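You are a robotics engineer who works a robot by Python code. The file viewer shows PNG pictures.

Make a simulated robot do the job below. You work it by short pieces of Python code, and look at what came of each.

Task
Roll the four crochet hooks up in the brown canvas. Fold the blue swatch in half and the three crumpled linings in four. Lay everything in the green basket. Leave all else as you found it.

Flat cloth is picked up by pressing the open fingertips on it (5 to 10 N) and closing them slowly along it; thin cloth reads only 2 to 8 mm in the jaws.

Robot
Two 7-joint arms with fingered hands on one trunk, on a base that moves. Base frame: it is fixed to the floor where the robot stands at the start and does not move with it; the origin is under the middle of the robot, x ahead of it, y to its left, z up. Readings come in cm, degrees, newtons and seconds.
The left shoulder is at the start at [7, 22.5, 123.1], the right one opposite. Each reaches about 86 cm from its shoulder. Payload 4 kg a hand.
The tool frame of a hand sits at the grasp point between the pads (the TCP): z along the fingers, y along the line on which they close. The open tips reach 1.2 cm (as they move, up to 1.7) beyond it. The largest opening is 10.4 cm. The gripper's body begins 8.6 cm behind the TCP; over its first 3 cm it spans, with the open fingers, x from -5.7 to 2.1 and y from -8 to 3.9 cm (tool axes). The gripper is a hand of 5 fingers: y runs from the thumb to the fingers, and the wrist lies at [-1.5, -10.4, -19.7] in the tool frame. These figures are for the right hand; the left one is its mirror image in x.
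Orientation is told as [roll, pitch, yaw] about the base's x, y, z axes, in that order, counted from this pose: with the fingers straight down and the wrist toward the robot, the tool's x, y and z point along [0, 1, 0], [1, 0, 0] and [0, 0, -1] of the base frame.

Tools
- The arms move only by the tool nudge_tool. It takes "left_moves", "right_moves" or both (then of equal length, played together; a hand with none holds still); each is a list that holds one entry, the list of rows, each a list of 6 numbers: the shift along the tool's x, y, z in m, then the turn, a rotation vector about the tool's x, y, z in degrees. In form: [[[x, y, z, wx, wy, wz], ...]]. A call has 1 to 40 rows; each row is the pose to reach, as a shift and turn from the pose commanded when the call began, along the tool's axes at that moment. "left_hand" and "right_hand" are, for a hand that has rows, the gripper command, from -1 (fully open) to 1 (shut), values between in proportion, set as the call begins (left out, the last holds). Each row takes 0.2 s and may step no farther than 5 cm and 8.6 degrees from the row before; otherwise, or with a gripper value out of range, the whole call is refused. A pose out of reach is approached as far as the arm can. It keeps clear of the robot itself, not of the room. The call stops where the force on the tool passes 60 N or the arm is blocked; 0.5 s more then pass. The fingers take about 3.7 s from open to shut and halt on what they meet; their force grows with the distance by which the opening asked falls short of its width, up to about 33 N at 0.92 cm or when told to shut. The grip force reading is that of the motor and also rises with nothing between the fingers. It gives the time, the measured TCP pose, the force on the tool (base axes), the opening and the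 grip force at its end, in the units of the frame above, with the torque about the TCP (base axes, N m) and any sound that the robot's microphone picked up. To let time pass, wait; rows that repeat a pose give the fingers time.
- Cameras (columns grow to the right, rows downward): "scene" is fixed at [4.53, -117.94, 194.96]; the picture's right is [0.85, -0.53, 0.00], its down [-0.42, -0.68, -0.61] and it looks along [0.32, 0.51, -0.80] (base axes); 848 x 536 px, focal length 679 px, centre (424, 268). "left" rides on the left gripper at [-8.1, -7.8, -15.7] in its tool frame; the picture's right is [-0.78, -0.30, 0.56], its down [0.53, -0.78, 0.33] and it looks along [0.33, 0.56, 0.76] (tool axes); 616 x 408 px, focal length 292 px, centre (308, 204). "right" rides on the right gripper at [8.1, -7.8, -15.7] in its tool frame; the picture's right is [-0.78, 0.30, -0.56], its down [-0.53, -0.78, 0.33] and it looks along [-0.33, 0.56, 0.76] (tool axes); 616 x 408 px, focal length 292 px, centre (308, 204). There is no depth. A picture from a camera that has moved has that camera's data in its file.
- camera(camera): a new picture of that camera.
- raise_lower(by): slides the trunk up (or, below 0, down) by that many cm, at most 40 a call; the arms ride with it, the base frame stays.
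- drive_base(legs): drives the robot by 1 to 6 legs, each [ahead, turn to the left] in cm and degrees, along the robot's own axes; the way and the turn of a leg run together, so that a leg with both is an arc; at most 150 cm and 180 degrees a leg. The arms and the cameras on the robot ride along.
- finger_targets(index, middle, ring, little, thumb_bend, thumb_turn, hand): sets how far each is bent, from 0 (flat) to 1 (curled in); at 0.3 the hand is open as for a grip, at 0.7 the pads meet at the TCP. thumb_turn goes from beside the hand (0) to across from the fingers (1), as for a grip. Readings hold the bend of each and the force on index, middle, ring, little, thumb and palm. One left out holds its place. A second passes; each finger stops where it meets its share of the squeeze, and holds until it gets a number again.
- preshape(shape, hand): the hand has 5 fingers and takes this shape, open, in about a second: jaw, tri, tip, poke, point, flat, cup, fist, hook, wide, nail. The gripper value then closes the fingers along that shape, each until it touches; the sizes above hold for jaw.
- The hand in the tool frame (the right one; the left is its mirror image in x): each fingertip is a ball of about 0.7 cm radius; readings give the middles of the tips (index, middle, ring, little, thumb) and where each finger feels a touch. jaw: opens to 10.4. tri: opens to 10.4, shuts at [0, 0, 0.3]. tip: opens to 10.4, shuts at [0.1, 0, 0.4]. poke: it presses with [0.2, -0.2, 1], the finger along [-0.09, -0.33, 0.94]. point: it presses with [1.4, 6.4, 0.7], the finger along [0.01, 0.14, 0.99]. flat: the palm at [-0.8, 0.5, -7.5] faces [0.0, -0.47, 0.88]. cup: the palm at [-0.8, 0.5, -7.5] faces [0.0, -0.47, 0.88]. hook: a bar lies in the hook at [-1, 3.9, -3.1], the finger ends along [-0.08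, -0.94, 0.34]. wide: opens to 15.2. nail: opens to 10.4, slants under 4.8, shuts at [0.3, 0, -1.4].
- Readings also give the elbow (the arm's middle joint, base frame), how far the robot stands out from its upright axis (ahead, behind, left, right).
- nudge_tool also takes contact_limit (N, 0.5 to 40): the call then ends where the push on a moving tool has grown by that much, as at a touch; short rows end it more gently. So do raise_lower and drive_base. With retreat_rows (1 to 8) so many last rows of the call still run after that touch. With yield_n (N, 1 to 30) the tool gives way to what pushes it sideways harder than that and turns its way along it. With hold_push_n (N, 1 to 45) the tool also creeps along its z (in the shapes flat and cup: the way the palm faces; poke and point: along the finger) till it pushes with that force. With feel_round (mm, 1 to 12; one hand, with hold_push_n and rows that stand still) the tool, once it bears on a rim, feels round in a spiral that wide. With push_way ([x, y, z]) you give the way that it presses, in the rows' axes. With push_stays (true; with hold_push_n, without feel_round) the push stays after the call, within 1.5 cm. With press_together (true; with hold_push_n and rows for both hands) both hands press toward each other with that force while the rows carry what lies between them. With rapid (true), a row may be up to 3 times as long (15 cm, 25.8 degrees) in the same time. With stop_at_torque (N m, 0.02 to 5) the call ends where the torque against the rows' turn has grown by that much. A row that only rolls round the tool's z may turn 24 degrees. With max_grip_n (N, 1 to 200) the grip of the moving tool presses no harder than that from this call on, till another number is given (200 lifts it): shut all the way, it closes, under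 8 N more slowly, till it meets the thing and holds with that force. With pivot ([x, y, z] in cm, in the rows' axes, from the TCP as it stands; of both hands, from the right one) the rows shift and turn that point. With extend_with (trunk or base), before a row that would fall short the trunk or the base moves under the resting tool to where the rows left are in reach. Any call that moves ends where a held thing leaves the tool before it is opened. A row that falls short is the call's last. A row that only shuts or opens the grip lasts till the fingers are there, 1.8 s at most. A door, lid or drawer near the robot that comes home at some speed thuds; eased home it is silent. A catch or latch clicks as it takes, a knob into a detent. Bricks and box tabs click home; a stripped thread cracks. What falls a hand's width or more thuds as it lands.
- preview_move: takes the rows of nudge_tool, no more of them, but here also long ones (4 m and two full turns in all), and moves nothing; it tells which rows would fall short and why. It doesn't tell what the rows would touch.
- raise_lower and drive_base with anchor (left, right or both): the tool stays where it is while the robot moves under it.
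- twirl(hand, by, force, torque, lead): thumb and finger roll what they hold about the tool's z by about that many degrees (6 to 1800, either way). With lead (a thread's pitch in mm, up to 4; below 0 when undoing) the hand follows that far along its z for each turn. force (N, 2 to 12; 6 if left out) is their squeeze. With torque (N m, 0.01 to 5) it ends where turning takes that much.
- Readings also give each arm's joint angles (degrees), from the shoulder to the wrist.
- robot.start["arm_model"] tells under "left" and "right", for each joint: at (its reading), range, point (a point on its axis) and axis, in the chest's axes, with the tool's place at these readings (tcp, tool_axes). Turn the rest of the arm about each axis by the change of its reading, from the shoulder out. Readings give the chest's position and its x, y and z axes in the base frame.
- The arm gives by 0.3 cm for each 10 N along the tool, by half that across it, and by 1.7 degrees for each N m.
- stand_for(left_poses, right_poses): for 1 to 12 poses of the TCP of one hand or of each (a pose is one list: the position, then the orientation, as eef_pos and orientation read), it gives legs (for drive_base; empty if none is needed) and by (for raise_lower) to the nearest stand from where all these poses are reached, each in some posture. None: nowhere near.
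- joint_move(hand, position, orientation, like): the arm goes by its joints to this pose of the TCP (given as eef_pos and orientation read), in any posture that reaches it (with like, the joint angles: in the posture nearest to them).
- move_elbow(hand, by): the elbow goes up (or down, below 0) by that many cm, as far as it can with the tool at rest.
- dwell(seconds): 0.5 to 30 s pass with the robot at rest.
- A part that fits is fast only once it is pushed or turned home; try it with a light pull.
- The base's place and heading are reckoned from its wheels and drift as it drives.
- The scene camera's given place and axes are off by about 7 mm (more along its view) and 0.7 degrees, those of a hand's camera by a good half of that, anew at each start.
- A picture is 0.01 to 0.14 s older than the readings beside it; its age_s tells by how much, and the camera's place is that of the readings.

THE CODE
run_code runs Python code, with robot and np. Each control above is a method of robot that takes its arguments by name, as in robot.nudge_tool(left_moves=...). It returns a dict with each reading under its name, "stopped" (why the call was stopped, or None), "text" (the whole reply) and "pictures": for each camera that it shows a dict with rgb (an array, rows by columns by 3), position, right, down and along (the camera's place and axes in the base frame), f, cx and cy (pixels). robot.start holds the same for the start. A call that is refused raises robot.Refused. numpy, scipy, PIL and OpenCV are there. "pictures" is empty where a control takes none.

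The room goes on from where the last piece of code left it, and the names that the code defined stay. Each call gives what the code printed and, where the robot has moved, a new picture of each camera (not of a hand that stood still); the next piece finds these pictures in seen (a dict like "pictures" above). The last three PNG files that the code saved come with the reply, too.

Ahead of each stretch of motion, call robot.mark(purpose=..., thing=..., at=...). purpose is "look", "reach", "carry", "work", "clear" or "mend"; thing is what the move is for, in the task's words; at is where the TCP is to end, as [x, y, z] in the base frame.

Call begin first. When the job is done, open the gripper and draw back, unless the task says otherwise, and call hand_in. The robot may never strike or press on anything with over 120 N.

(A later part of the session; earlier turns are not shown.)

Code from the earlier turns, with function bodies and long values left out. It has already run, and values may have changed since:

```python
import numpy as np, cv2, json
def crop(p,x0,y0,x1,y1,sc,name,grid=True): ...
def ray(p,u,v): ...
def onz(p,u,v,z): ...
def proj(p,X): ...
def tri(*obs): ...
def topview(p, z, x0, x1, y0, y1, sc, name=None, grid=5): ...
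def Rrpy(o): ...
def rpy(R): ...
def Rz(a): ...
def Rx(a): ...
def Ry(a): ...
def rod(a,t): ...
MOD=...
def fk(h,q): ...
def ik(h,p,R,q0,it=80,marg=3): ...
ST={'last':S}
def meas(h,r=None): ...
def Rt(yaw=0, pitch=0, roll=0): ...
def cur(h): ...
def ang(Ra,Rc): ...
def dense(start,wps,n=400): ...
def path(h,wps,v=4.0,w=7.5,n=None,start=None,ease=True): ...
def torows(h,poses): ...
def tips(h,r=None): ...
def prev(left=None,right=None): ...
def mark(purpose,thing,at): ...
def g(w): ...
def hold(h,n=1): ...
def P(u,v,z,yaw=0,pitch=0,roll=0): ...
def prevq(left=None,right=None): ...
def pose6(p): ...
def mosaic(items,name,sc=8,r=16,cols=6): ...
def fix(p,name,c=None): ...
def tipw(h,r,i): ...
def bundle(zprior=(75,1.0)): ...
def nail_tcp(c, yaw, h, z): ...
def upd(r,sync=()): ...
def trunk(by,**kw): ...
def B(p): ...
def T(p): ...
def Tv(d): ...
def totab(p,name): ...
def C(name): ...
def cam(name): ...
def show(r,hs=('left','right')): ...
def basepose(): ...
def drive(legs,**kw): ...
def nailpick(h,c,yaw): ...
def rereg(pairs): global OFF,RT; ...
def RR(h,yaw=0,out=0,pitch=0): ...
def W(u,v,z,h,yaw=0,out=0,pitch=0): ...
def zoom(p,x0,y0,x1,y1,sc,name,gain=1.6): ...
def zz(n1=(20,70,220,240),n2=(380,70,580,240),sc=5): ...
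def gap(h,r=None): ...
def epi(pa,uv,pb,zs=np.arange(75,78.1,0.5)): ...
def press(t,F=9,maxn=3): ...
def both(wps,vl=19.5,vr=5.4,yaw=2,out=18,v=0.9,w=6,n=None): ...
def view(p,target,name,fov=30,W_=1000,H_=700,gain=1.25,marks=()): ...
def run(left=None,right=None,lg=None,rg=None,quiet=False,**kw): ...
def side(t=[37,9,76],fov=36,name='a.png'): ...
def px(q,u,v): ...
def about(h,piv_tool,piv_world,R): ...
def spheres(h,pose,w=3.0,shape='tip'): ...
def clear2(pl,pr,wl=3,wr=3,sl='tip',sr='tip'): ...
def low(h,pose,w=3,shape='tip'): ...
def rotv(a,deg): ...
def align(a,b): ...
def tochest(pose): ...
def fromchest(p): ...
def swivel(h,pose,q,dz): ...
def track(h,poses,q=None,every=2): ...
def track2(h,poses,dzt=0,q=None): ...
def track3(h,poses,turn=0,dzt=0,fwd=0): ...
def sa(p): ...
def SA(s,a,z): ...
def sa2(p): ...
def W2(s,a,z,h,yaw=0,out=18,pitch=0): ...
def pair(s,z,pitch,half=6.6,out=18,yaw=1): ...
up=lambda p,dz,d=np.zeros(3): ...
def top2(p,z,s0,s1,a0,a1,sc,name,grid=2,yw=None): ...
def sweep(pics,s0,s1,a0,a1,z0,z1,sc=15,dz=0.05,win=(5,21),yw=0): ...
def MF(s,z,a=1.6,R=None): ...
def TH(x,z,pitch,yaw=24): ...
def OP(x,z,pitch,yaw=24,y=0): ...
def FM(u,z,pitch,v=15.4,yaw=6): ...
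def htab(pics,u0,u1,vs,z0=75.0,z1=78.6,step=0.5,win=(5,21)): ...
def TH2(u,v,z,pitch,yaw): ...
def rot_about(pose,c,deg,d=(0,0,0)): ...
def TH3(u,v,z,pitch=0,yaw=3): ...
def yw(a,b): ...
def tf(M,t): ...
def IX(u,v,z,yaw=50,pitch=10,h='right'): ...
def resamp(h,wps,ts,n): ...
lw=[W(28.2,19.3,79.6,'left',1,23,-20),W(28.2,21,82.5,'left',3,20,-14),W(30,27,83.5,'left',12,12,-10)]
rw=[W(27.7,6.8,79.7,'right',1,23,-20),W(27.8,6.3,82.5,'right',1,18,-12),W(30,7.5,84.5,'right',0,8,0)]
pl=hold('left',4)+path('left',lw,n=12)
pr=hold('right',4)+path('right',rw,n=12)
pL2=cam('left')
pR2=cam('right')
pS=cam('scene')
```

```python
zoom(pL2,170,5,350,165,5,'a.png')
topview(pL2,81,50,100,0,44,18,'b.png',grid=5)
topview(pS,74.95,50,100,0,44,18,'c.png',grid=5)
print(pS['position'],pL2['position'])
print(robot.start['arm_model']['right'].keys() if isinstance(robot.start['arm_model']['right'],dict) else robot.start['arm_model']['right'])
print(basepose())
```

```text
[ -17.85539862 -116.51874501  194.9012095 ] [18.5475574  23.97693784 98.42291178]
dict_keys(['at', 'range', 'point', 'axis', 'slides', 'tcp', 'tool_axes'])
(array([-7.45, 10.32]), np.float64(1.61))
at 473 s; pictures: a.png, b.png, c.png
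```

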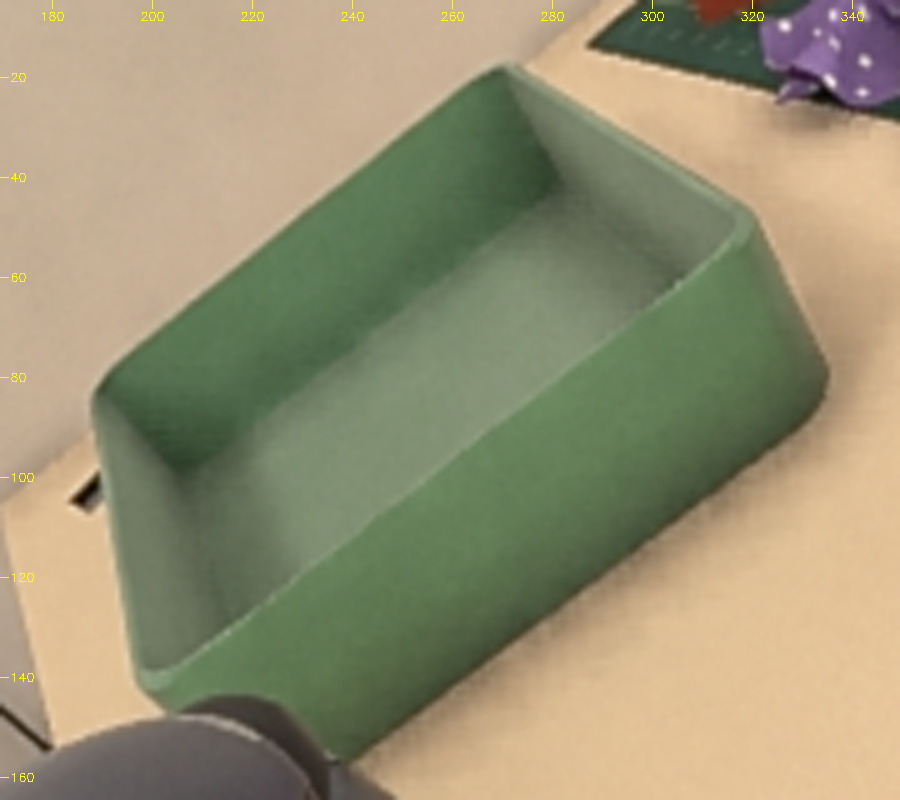

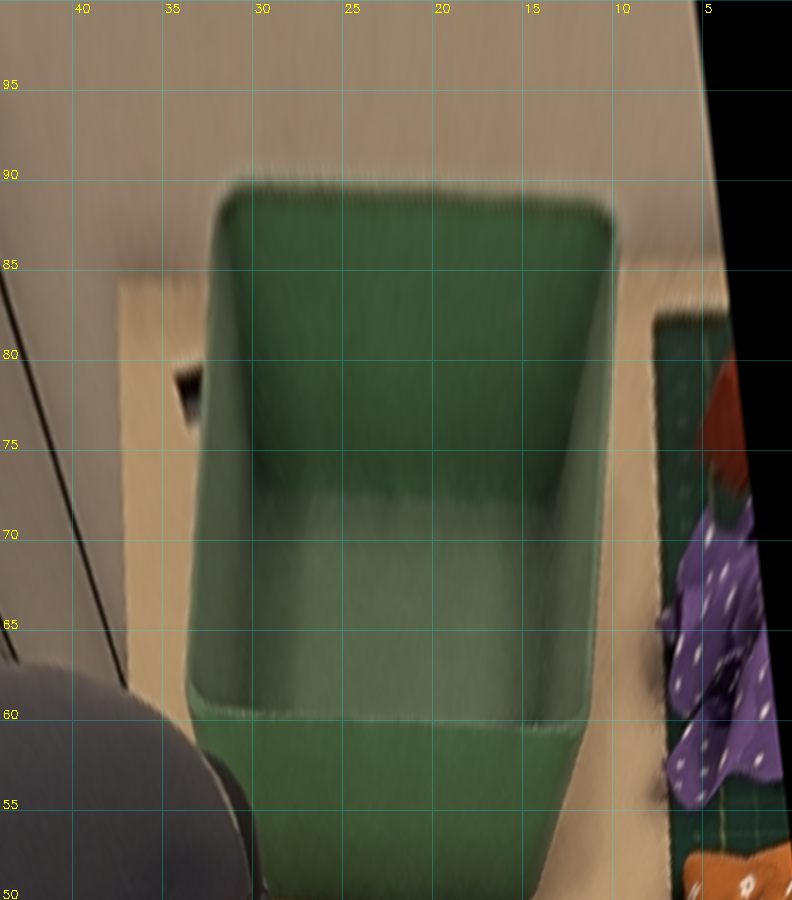

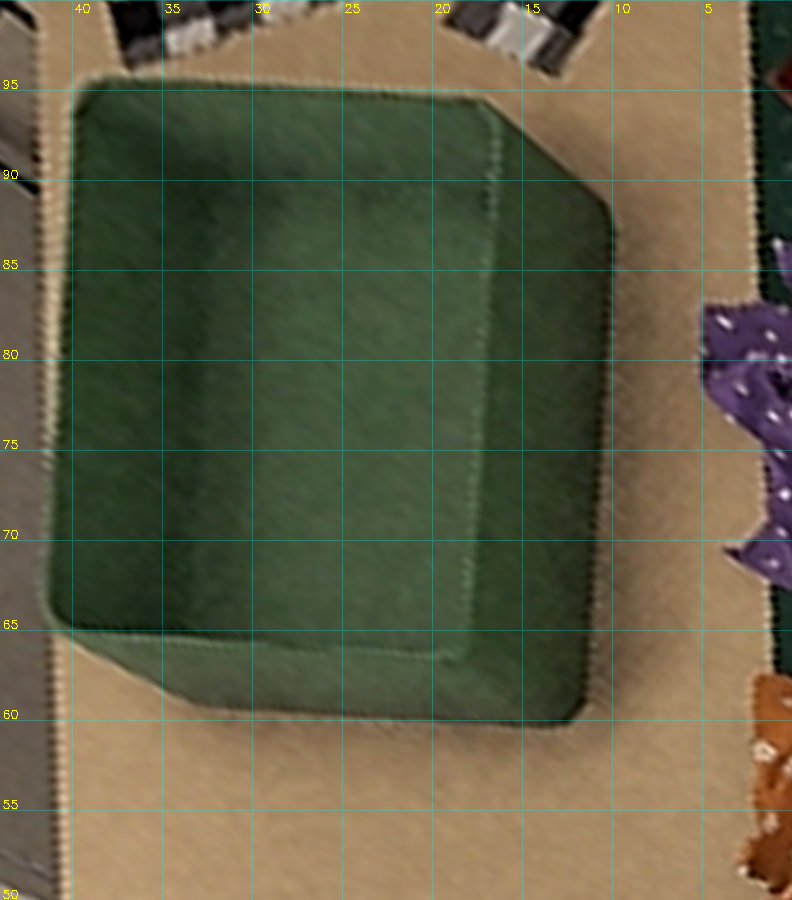

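```python
gT=W(35.05,10.2,76.65,'left',6,0,0)
mark('reach','brown canvas roll',gT[0])
r=upd(robot.preshape(shape='tri',hand='left'))
pk=W(38,-8,85,'right',45,10,-5)
pr=path('right',[W(32,0,86,'right',18,10,-2),pk],n=16)
pl=hold('left',2)+path('left',[W(33,18,84.5,'left',9,6,-4),up(gT,4.5)],n=14)
print([clear2(a,b,5,3,sl='jaw')[0] for a,b in zip(pl,pr)]);track('left',pl,every=7);track('right',pr,every=8)
```

```text
[5.9, 7.2, 8.6, 9.2, 9.2, 9.2, 9.0, 8.8, 8.5, 8.2, 7.9, 7.7, 7.6, 7.5, 7.4, 7.4]
0 [ 38  66 -85 136  -2 -52  85] err 0.0 elb(chest) [ 16.  52. -12.] wr [ 26.  23. -20.]
7 [ 44  46 -84 133   9 -74  80] err 0.0 elb(chest) [ 24.  45. -17.] wr [ 29.  14. -18.]
14 [ 47  22 -85 115  12 -89  80] err 0.0 elb(chest) [ 30.  33. -21.] wr [ 32.   2. -20.]
15 [ 47  21 -85 114  12 -89  80] err 0.0 elb(chest) [ 30.  32. -22.] wr [ 32.   1. -20.]
0 [ 35  33 -76 133   6 -94  85] err 0.0 elb(chest) [ 24. -39. -23.] wr [ 27.  -9. -17.]
8 [ 42  63 -74 133  29 -53  58] err 0.0 elb(chest) [ 19. -51. -12.] wr [ 31. -23. -16.]
15 [ 54  68 -82 117  67 -33  10] err 0.0 elb(chest) [ 19. -52.  -8.] wr [ 39. -30. -17.]
at 474 s; pictures: scene, left
```

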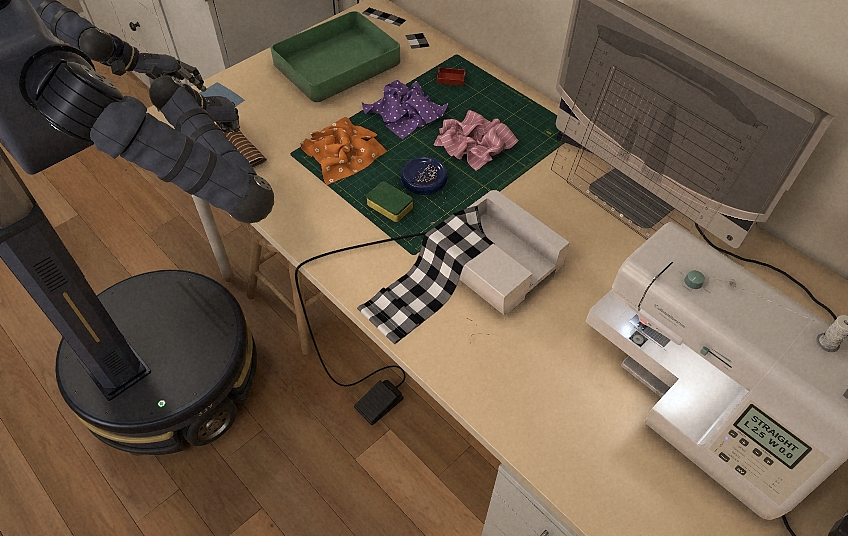

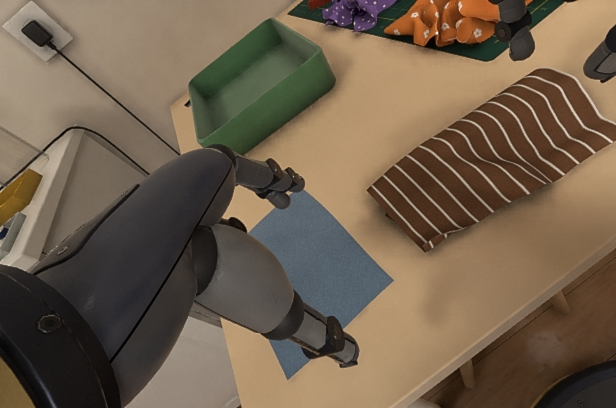

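```python
r=run(left=pl,right=pr,lg=g(4.9))
print(tips('left').round(2))
pL2=cam('left');pR2=cam('right')
qL=view(pL2,(34,10,77),'a.png',fov=60);qR=view(pR2,(34,8,77),'b.png',fov=45)
topview(pL2,77.3,24,42,0,24,36,'c.png',grid=2);print(pL2['position'],pR2['position'])
```

```text
t 477.7 stopped: None chest z 121.06
  left uvz [35.04 10.13 81.15] rpy [ 0.5 -0.4 -6.1] F [-0.1  2.4  1.7] w 4.86 gf 0.2 ff [0.0, 0.0, 0.0, 0.0, 0.0, 0.0]
    idx [37.97  8.9  80.78] thb [31.86 10.49 80.88] mid [38.4 10.6 80.7] q [47, 21, -86, 114, 12, -89, 81] elb [ 22.  44. 100.]
  right uvz [38.07 -7.97 85.03] rpy [ 6.5 -3.5 45.1] F [ 0.6 -0.7 -0.7] w 3.28 gf 0.0 ff [0.0, 0.0, 0.1, 0.0, 0.0, 0.0]
    idx [39.64 -6.31 84.77] thb [36.35 -9.64 84.66] mid [38.5 -9.3 89.5] q [53, 68, -80, 117, 67, -34, 10] elb [ 13. -41. 113.]
  | stops so far: 1
[[37.97  8.9  80.78]
 [38.37 10.62 80.72]
 [34.53 12.66 86.61]
 [34.53 13.79 87.28]
 [31.86 10.49 80.88]]
[26.36024084  2.92260759 96.38598962] [ 28.39584831  -9.7965649  100.41969567]
at 478 s; pictures: scene, right, left, a.png, b.png, c.png
```

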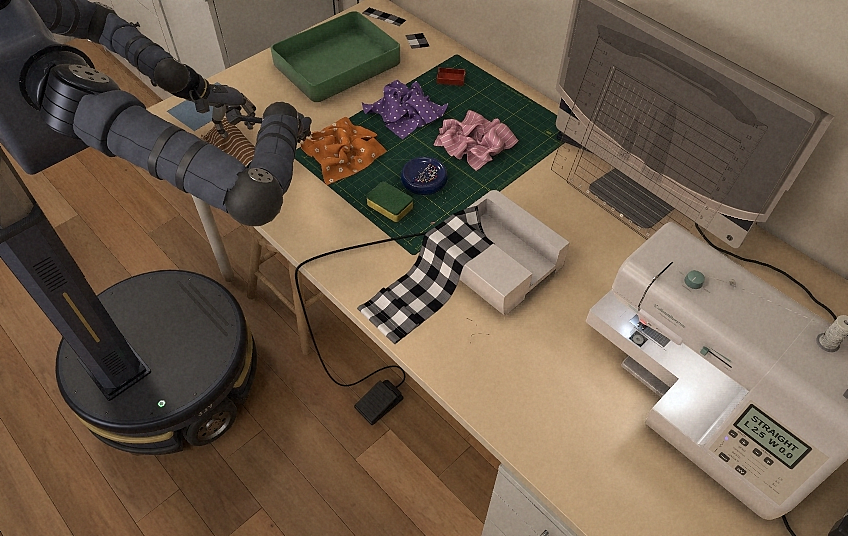

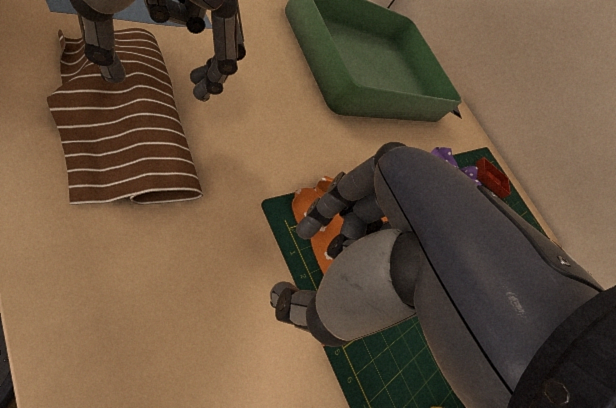

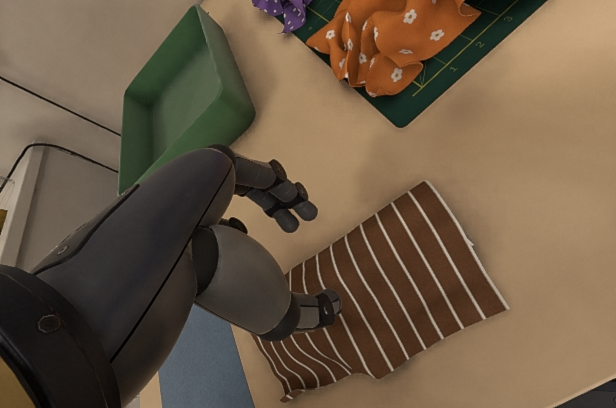

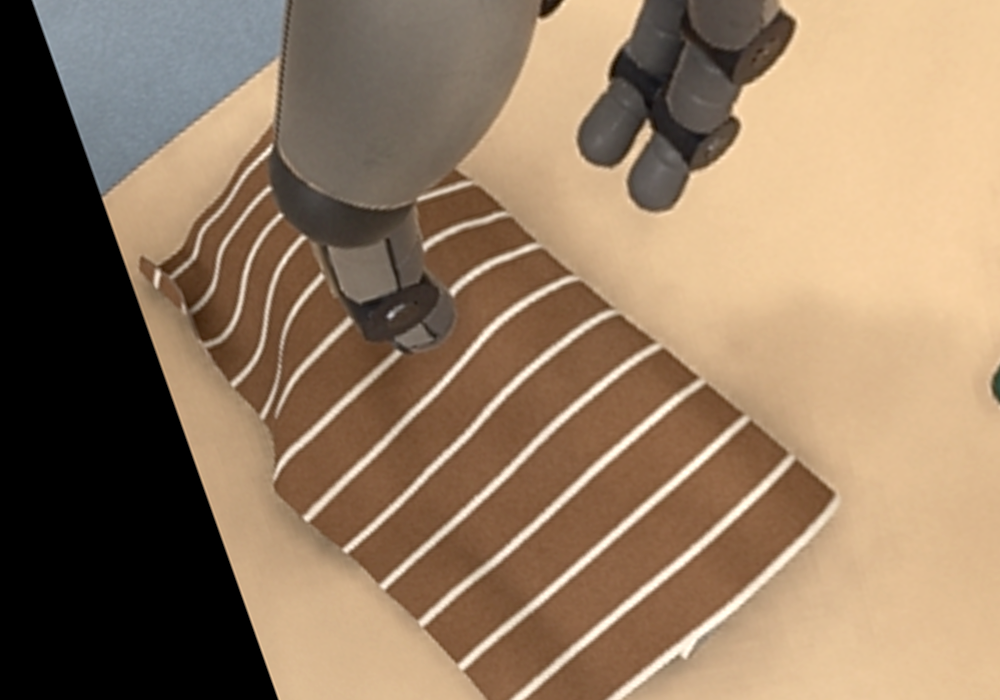

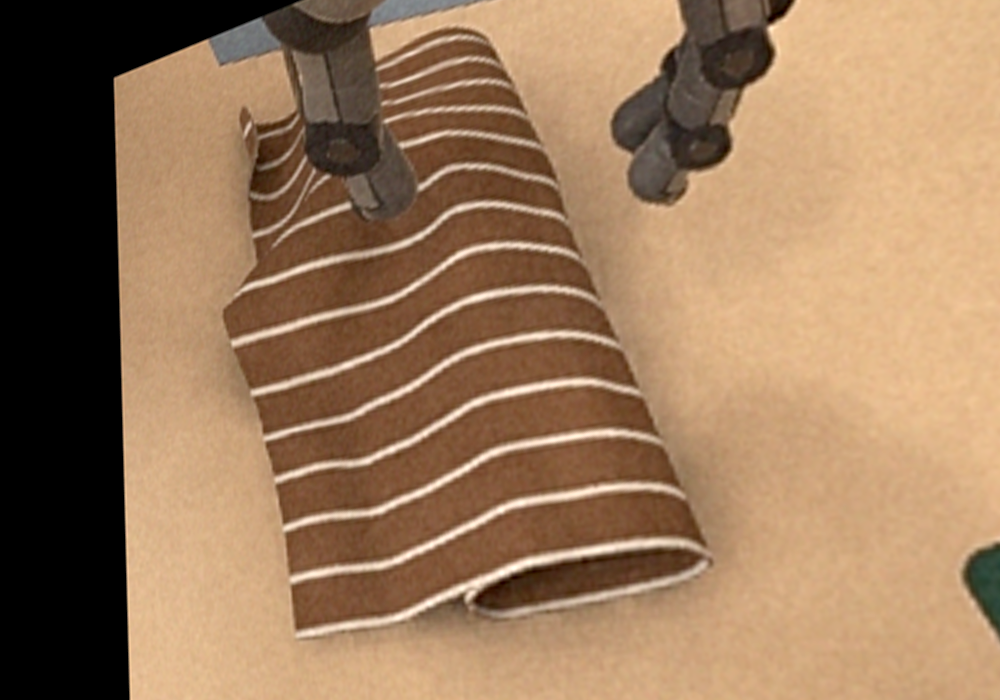

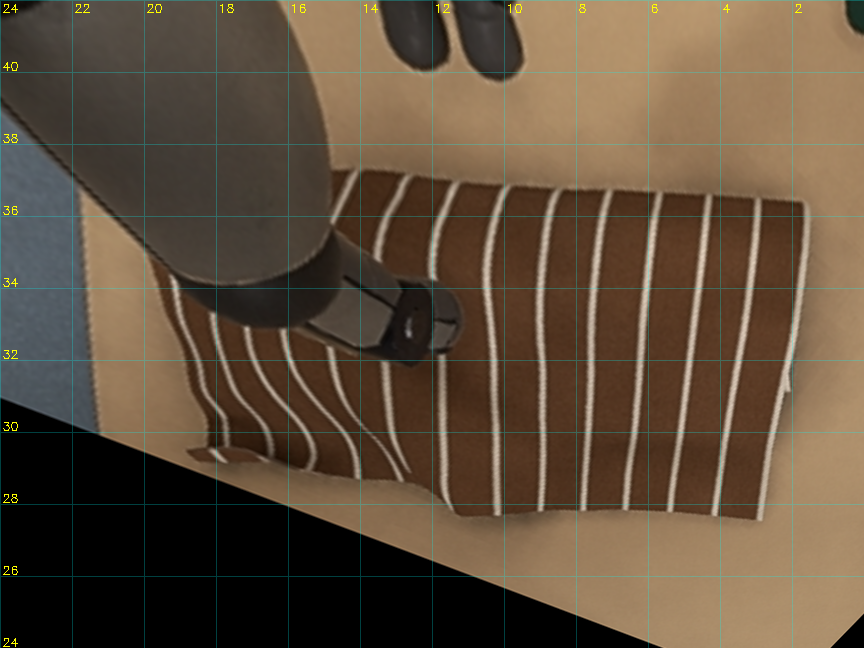

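```python
gT=W(34.95,10.2,76.62,'left',6,0,0)
r=run(left=path('left',[gT],n=8),contact_limit=8)
if not r['stopped'] and max(r['left_finger forces'] if 'left_finger forces' in r else [0])<3:
    r=run(left=hold('left',9),lg=1,max_grip_n=4)
print(tips('left').round(2),[k for k in r if 'left' in k])
pL2=cam('left');pR2=cam('right')
qL=view(pL2,(34,10,77),'a.png',fov=60);qR=view(pR2,(34,8,77),'b.png',fov=45)
```

```text
t 480.2 stopped: None chest z 121.05
  left uvz [34.98 10.2  76.59] rpy [ 0.5 -0.4 -6.1] F [0.7 0.3 1.2] w 4.86 gf 0.1 ff [0.0, 0.0, 0.0, 0.0, 0.1, 0.1]
    idx [37.91  8.97 76.22] thb [31.8  10.56 76.32] mid [38.3 10.7 76.2] q [44, 20, -88, 108, 7, -83, 82] elb [21. 43. 98.]
  | stops so far: 1
t 483.9 stopped: None chest z 121.05
  left uvz [34.98 10.18 76.62] rpy [ 0.4 -0.4 -6.1] F [0.7 0.1 1.8] w 1.65 gf 3.9 ff [0.3, 0.1, 0.1, 0.1, 0.1, 0.1]
    idx [36.15  9.04 76.08] thb [32.42 10.52 76.21] mid [36.4 10.9 76.1] q [44, 20, -88, 108, 7, -83, 82] elb [21. 43. 98.]
  | stops so far: 1
[[36.15  9.04 76.08]
 [36.4  10.86 76.15]
 [34.61 12.62 82.82]
 [34.69 13.87 83.44]
 [32.42 10.52 76.21]] ['left_eef_pos', 'left_orientation', 'left_ft_force', 'left_mean force', 'left_ft_torque', 'left_width', 'left_gripper_force', 'left_shape', 'left_bend', 'left_finger forces', 'left_fingertips', 'left_joint angles', 'left_elbow', "left joints allow a turn about the tool's z of", 'trunk travel left (down, up)']
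at 484 s; pictures: scene, left, a.png, b.png
```

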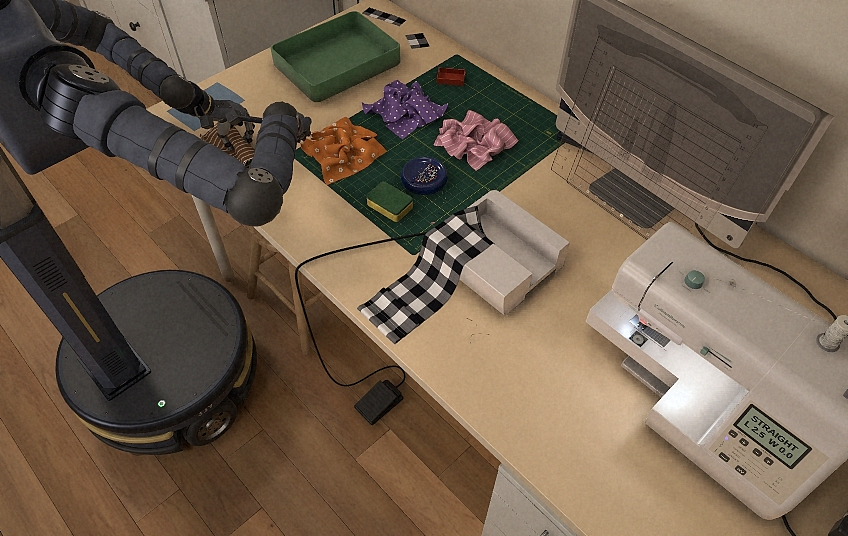

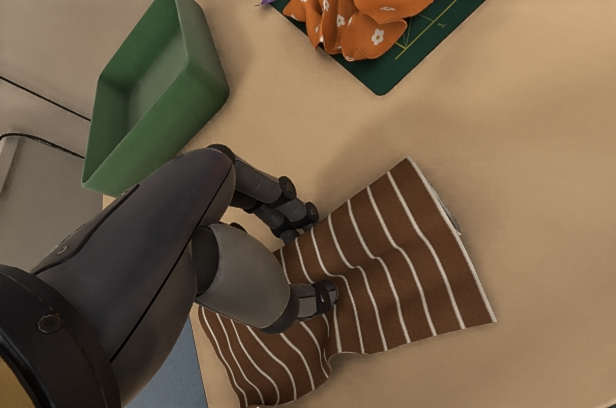

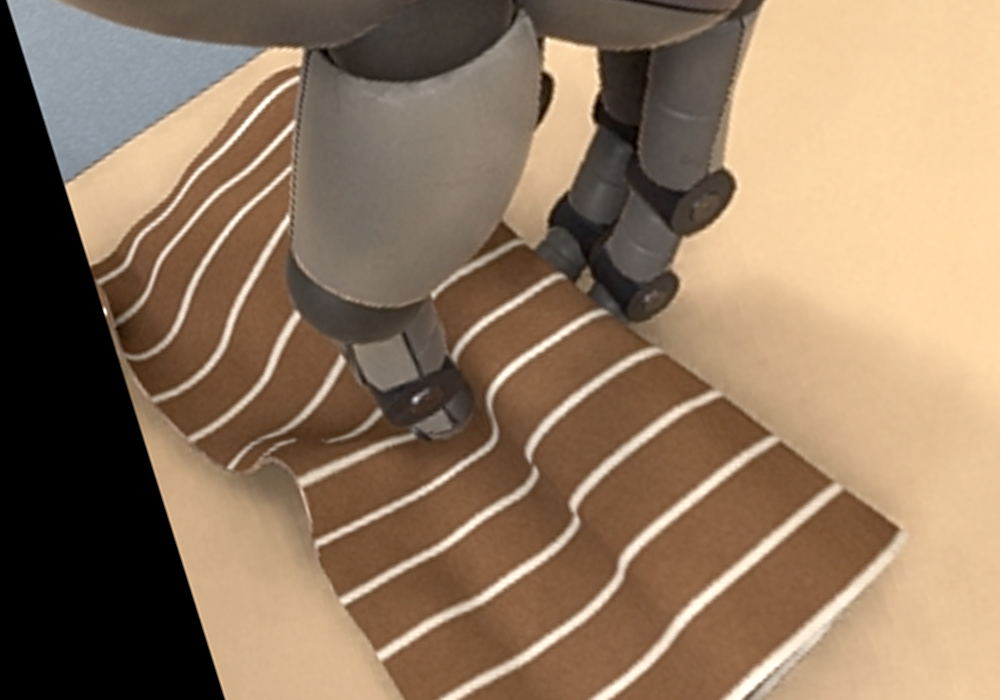

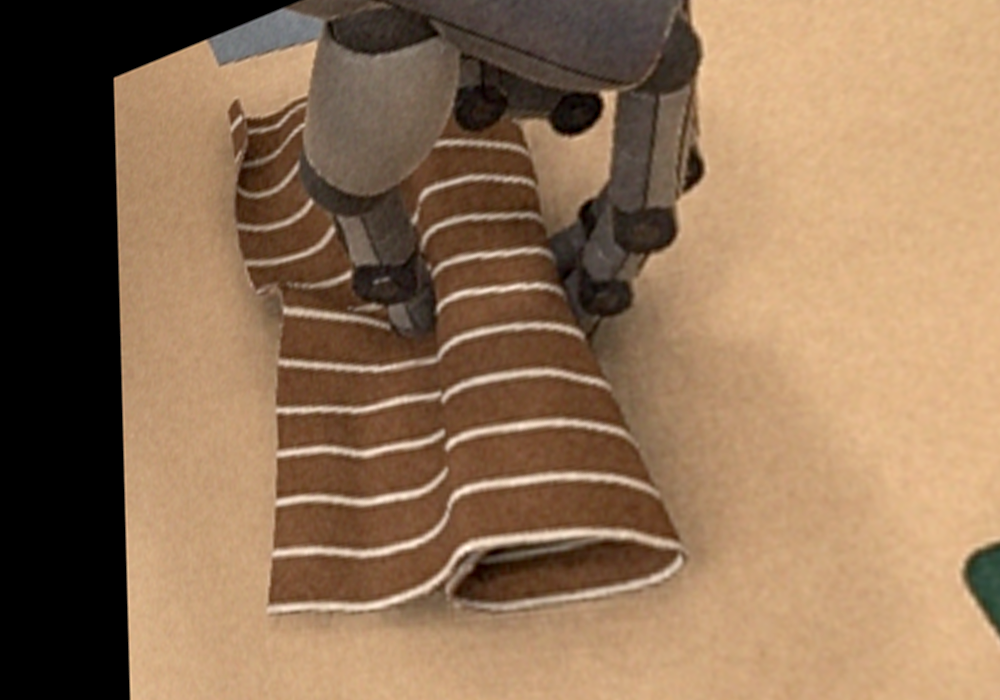

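```python
c=cur('left');w1=(c[0]+[0,0,2.5],c[1]);w2=W(36.5,10.6,83.5,'left',5,0,-22)
mark('carry','brown canvas roll',w2[0])
pl=path('left',[w1,w2],n=12)
print(min(clear2(a,cur('right'),3,3,sl='jaw')[0] for a in pl))
r=run(left=pl)
print(tips('left').round(2))
pL2=cam('left');pR2=cam('right')
qL=view(pL2,(35,10,82),'a.png',fov=70);qR=view(pR2,(35,8,82),'b.png',fov=50)
```

```text
8.0
t 486.9 stopped: None chest z 120.96
  left uvz [36.45 10.54 83.46] rpy [  2.4 -22.1  -5.5] F [1.6 0.2 0.8] w 1.65 gf 3.5 ff [0.2, 0.6, 0.0, 0.0, 0.2, 0.0]
    idx [37.75  9.43 83.4 ] thb [34.33 10.74 82.12] mid [37.9 11.3 83.5] q [46, 21, -95, 117, -16, -93, 88] elb [21. 44. 99.]
  | left_touch: [-, [0.84, 0.67, 0.46], -, -, -] | stops so far: 1
[[37.75  9.43 83.4 ]
 [37.94 11.26 83.54]
 [33.77 12.98 89.07]
 [33.59 14.24 89.66]
 [34.33 10.74 82.12]]
at 487 s; pictures: scene, left, a.png, b.png
```

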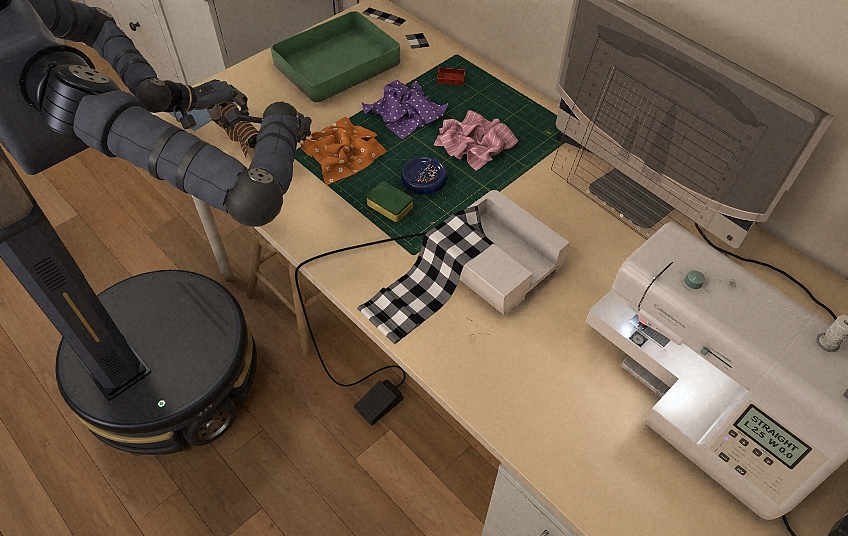

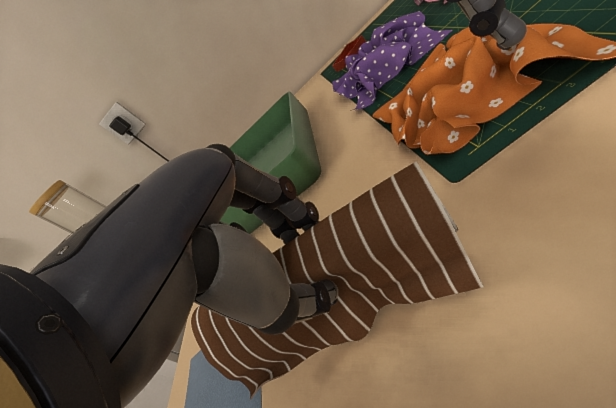

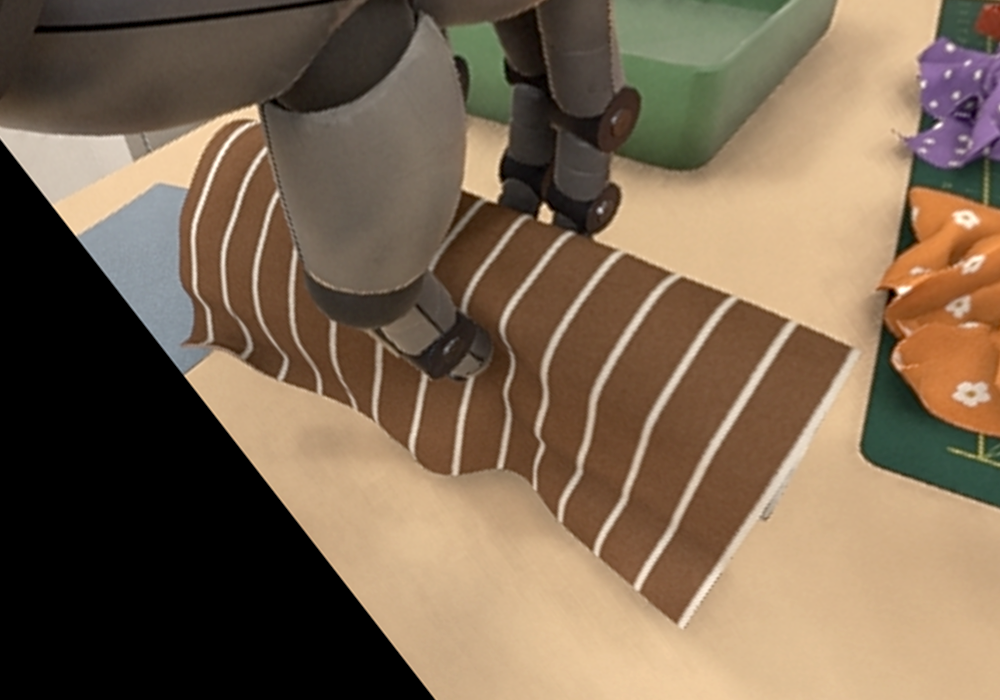

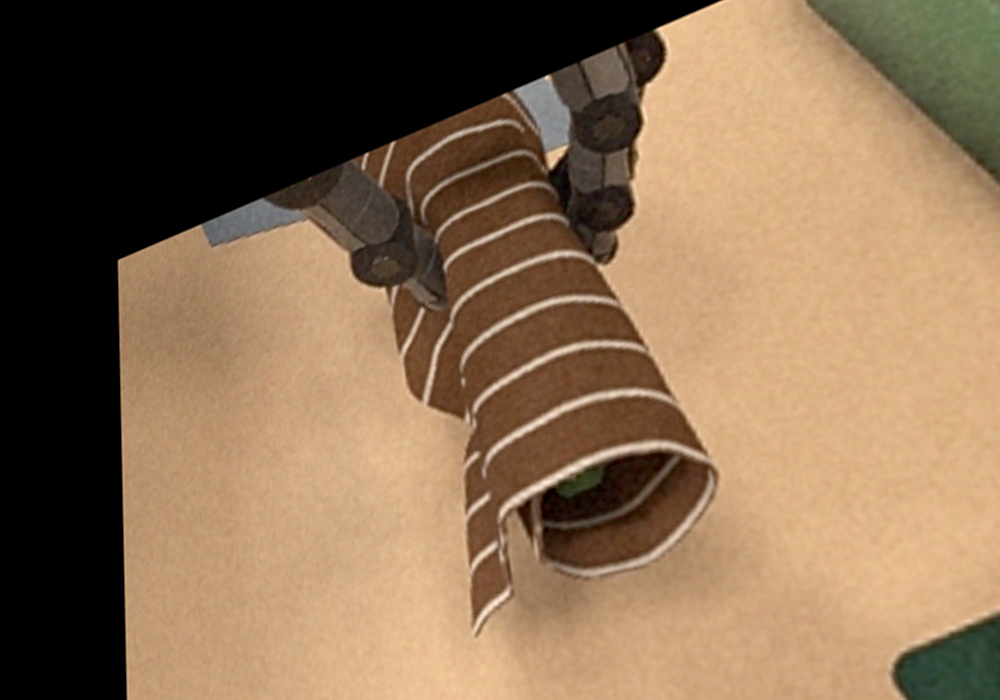

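```python
print('right corner',tri((qL,682,626),(qR,476,634)),'s13',tri((qL,637,589),(qR,472,570)),'s12',tri((qL,596,553),(qR,469,515)),'s11',tri((qL,561,520),(qR,466,466)))
print('mid',tri((qL,457,473),(qR,425,403)),tri((qL,413,452),(qR,402,357)))
print('end top',tri((qL,857,352),(qR,690,447)))
print(ST['last']['trunk travel left (down, up)'])
def reach(h,pose,du=0,dz=0,q=None,dv=0):
    p=(pose[0]-[du,dv,dz],pose[1]);q,e,P_=ik(h,*tochest(p),ST['last'][h+'_joint angles'] if q is None else q,it=200);return q.round(0).astype(int).tolist(),round(e,1),P_[3].round(0).tolist()
for du,dz in[(0,-5),(0,-10),(7,0),(7,-5),(7,-10)]:
    print(du,dz,reach('left',W(67.5,22.2,77.0,'left',3,0,0),du,dz),reach('left',W(74,22.2,81,'left',3,0,-25),du,dz))
```

```text
right corner (array([32.7 ,  3.46, 77.31]), [0.02, 0.02]) s13 (array([33.02,  4.86, 77.7 ]), [0.12, 0.12]) s12 (array([33.37,  6.2 , 78.  ]), [0.21, 0.21]) s11 (array([33.69,  7.41, 78.36]), [0.28, 0.28])
mid (array([33.71, 10.72, 77.84]), [0.01, 0.01]) (array([33.42, 12.04, 78.46]), [0.08, 0.08])
end top (array([36.85,  2.07, 84.02]), [0.03, 0.03])
[-70.5, 23.5]
0 -5 ([69, 9, -82, 39, 51, -45, 37], 0.0, [38.0, 26.0, -12.0]) ([68, 9, -86, 39, 15, -28, 70], 0.0, [38.0, 26.0, -12.0])
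0 -10 ([72, 12, -79, 47, 50, -52, 38], 0.0, [38.0, 28.0, -10.0]) ([71, 13, -83, 48, 20, -35, 64], 0.0, [38.0, 28.0, -10.0])
7 0 ([63, 19, -86, 61, 38, -48, 56], 0.0, [35.0, 31.0, -15.0]) ([60, 19, -87, 60, -1, -38, 84], 0.0, [35.0, 31.0, -16.0])
7 -5 ([65, 22, -83, 68, 40, -54, 55], 0.0, [36.0, 33.0, -13.0]) ([64, 22, -85, 68, 6, -43, 78], 0.0, [35.0, 33.0, -14.0])
7 -10 ([68, 24, -80, 74, 42, -61, 53], 0.0, [36.0, 34.0, -11.0]) ([67, 24, -82, 74, 12, -48, 72], 0.0, [36.0, 34.0, -12.0])
at 487 s; pictures: none, as the robot has not moved
```

```python
o1=W(74.5,22.3,91.0,'left',3,0,-32)
mark('carry','brown canvas roll to the green basket',W(67,22.4,77,'left',3,0,0)[0])
pl=path('left',[W(48,15,90.5,'left',4,0,-26),W(62,20,92,'left',3,0,-30),o1],v=2.6)
pr=path('right',[W(47,-7,93,'right',45,10,-5)],n=len(pl))
print(len(pl),min(clear2(a,b,3,3,sl='jaw')[0] for a,b in zip(pl,pr)));track('left',pl,every=6);print(MOD['left']['rg'].tolist())
r=run(left=pl,right=pr)
r=trunk(-7);show(r)
pL2=cam('left');pR2=cam('right')
qR=view(pR2,(72,20,80),'b.png',fov=50)
```

```text
19 9.1
0 [ 46  22 -94 118 -15 -92  88] err 0.0 elb(chest) [ 30.  33. -22.] wr [ 27.   2. -23.]
6 [ 57  28 -85 112  -4 -80  82] err 0.0 elb(chest) [ 32.  36. -16.] wr [ 38.   6. -17.]
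12 [ 63  27 -82  88   0 -57  79] err 0.0 elb(chest) [ 34.  36. -13.] wr [ 51.  10. -17.]
18 [ 68  14 -81  50   3 -33  76] err 0.0 elb(chest) [ 37.  28. -12.] wr [ 63.  12. -19.]
[[-66.0, 170.0], [-23.0, 147.0], [-147.0, 147.0], [2.0, 144.0], [-164.0, 164.0], [-115.0, 115.0], [-172.0, 172.0]]
t 491.3 stopped: None chest z 120.99
  left uvz [74.45 22.24 91.24] rpy [  2.4 -32.2  -3.8] F [ 1.2  0.7 -2. ] w 1.65 gf 3.9 ff [0.3, 0.7, 0.0, 0.1, 0.3, 0.0]
    idx [75.77 21.16 91.43] thb [72.59 22.35 89.55] mid [75.9 23.  91.6] q [68, 14, -80, 50, 2, -33, 75] elb [ 29.  40. 109.]
  right uvz [47.04 -6.96 93.08] rpy [ 6.5 -3.5 45. ] F [ 0.2 -0.7  0.2] w 3.28 gf 0.1 ff [0.0, 0.1, 0.0, 0.2, 0.0, 0.1]
    idx [48.61 -5.3  92.82] thb [45.31 -8.63 92.71] mid [47.5 -8.3 97.5] q [67, 59, -77, 105, 83, -46, 0] elb [ 19. -39. 114.]
  | left_touch: [-, [0.93, 0.67, 0.6], -, -, [-0.01, -1.79, 0.22]] | stops so far: 1
t 492.7 stopped: None chest z 113.91
  left uvz [74.44 22.31 84.31] rpy [  2.4 -32.3  -3.7] F [0.8 0.6 0.9] w 1.65 gf 4.1 ff [0.3, 0.6, 0.0, 0.0, 0.3, 0.0]
    idx [75.77 21.24 84.5 ] thb [72.58 22.42 82.61] mid [75.9 23.1 84.6] q [68, 14, -82, 51, 2, -34, 77] elb [ 29.  40. 102.]
  right uvz [47.05 -6.96 86.14] rpy [ 6.5 -3.5 45. ] F [ 0.6 -1.5 -0.6] w 3.28 gf 0.0 ff [0.0, 0.1, 0.0, 0.0, 0.0, 0.0]
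    idx [48.62 -5.31 85.88] thb [45.32 -8.63 85.77] mid [47.5 -8.3 90.6] q [68, 59, -77, 105, 84, -46, 0] elb [ 19. -39. 107.]
  | left_touch: [-, [0.88, 0.67, 0.42], -, -, [0.05, -1.8, 0.04]] | stops so far: 1
at 493 s; pictures: scene, right, left, b.png
```

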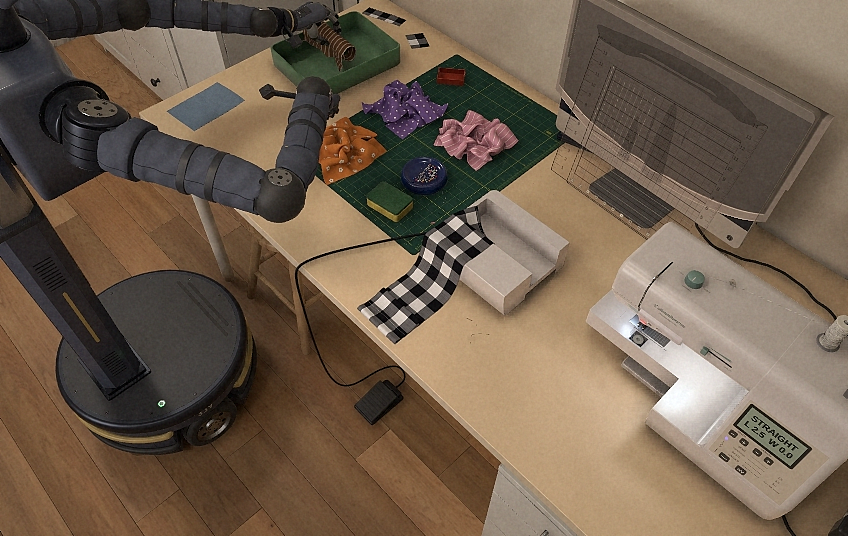

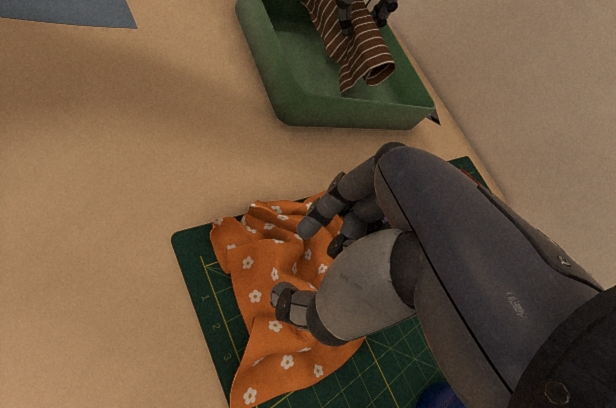

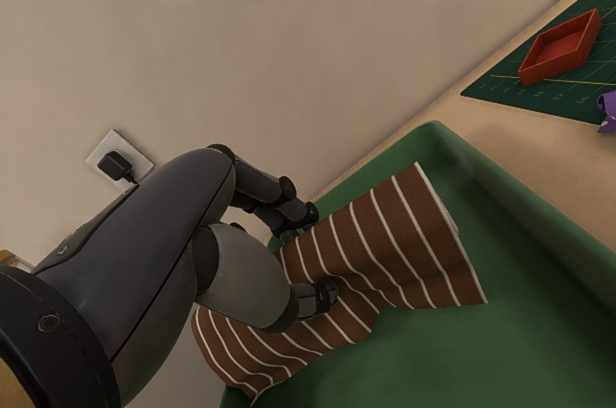

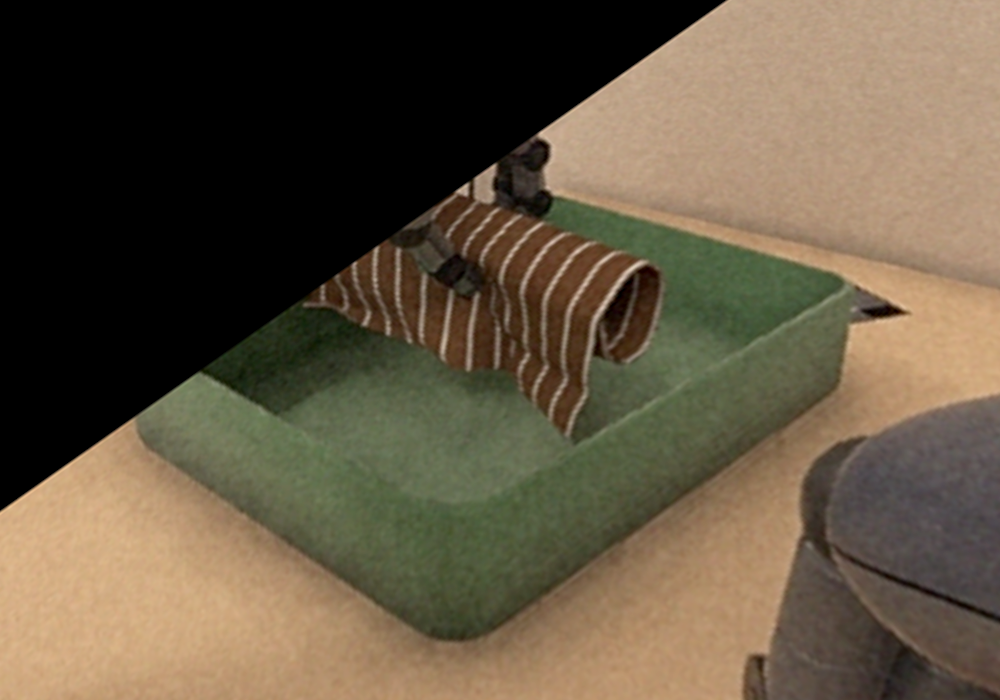

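```python
BK=np.array([(59.4,11.2),(60.6,33.7),(90,32.1),(88.9,9.6)])
def rimclear(h,pose,w=3,shape='jaw'):
    a=spheres(h,pose,w,shape);best=9e9
    for i in range(4):
        p,q=BK[i],BK[(i+1)%4];d=q-p;t=np.clip(((a[:,:2]-p)@d)/(d@d),0,1);dh=np.maximum(np.linalg.norm(a[:,:2]-p-t[:,None]*d,axis=1)-0.4,0)
        D=np.hypot(dh,np.maximum(a[:,2]-81,0))-a[:,3];best=min(best,D.min())
    return round(float(best),1)
wp=[W(u,v,z,'left',3,0,p) for u,v,z,p in [(75.0,21.1,82.6,-34),(74.8,21.0,80.7,-34),(73.3,21.05,79.8,-31),(71.5,21.1,79.1,-24),(69.4,21.2,78.1,-12),(68.0,21.3,77.45,-3)]]
for p in wp+[W(67.3,21.3,77.1,'left',3,0,0)]:print(rimclear('left',p,2.5),rimclear('left',p,4.5),low('left',p,2.5,'jaw'),reach('left',p))
```

```text
5.8 5.8 80.32 ([66, 10, -81, 45, -5, -30, 82], 0.0, [37.0, 26.0, -13.0])
3.9 3.9 78.42 ([65, 9, -80, 42, -9, -29, 85], 0.0, [37.0, 26.0, -14.0])
3.3 3.3 77.6 ([64, 11, -82, 47, -3, -32, 81], 0.0, [37.0, 27.0, -14.0])
3.2 3.0 77.09 ([67, 13, -85, 51, 13, -35, 72], 0.0, [37.0, 28.0, -13.0])
2.3 1.8 76.45 ([71, 13, -88, 49, 36, -40, 56], 0.0, [38.0, 28.0, -11.0])
1.6 1.1 76.1 ([72, 11, -88, 44, 51, -44, 44], 0.0, [38.0, 27.0, -10.0])
1.1 0.7 75.85 ([73, 10, -88, 43, 55, -46, 41], 0.0, [38.0, 26.0, -10.0])
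at 493 s; pictures: none, as the robot has not moved
```

```python
pl=path('left',wp[:4],v=0.9,w=4)
r=run(left=pl)
pL2=cam('left');pR2=cam('right');pS=cam('scene')
qR=view(pR2,(70,20,80),'b.png',fov=40);zoom(pS,255,0,415,110,6,'a.png');qL=view(pL2,(71,20,78),'c.png',fov=70)
```

```text
t 495.6 stopped: None chest z 113.91
  left uvz [71.48 21.12 79.1 ] rpy [  1.8 -24.3  -3.3] F [0.2 0.5 0. ] w 1.65 gf 4.1 ff [0.3, 0.6, 0.0, 0.0, 0.2, 0.1]
    idx [72.82 20.04 79.11] thb [69.4  21.22 77.68] mid [72.9 21.9 79.2] q [66, 13, -82, 51, 11, -36, 71] elb [ 29.  40. 101.]
  | left_touch: [-, [0.91, 0.71, 0.5], -, -, [-0.01, -1.87, 0.11]] | stops so far: 1
at 496 s; pictures: scene, left, b.png, a.png, c.png
```

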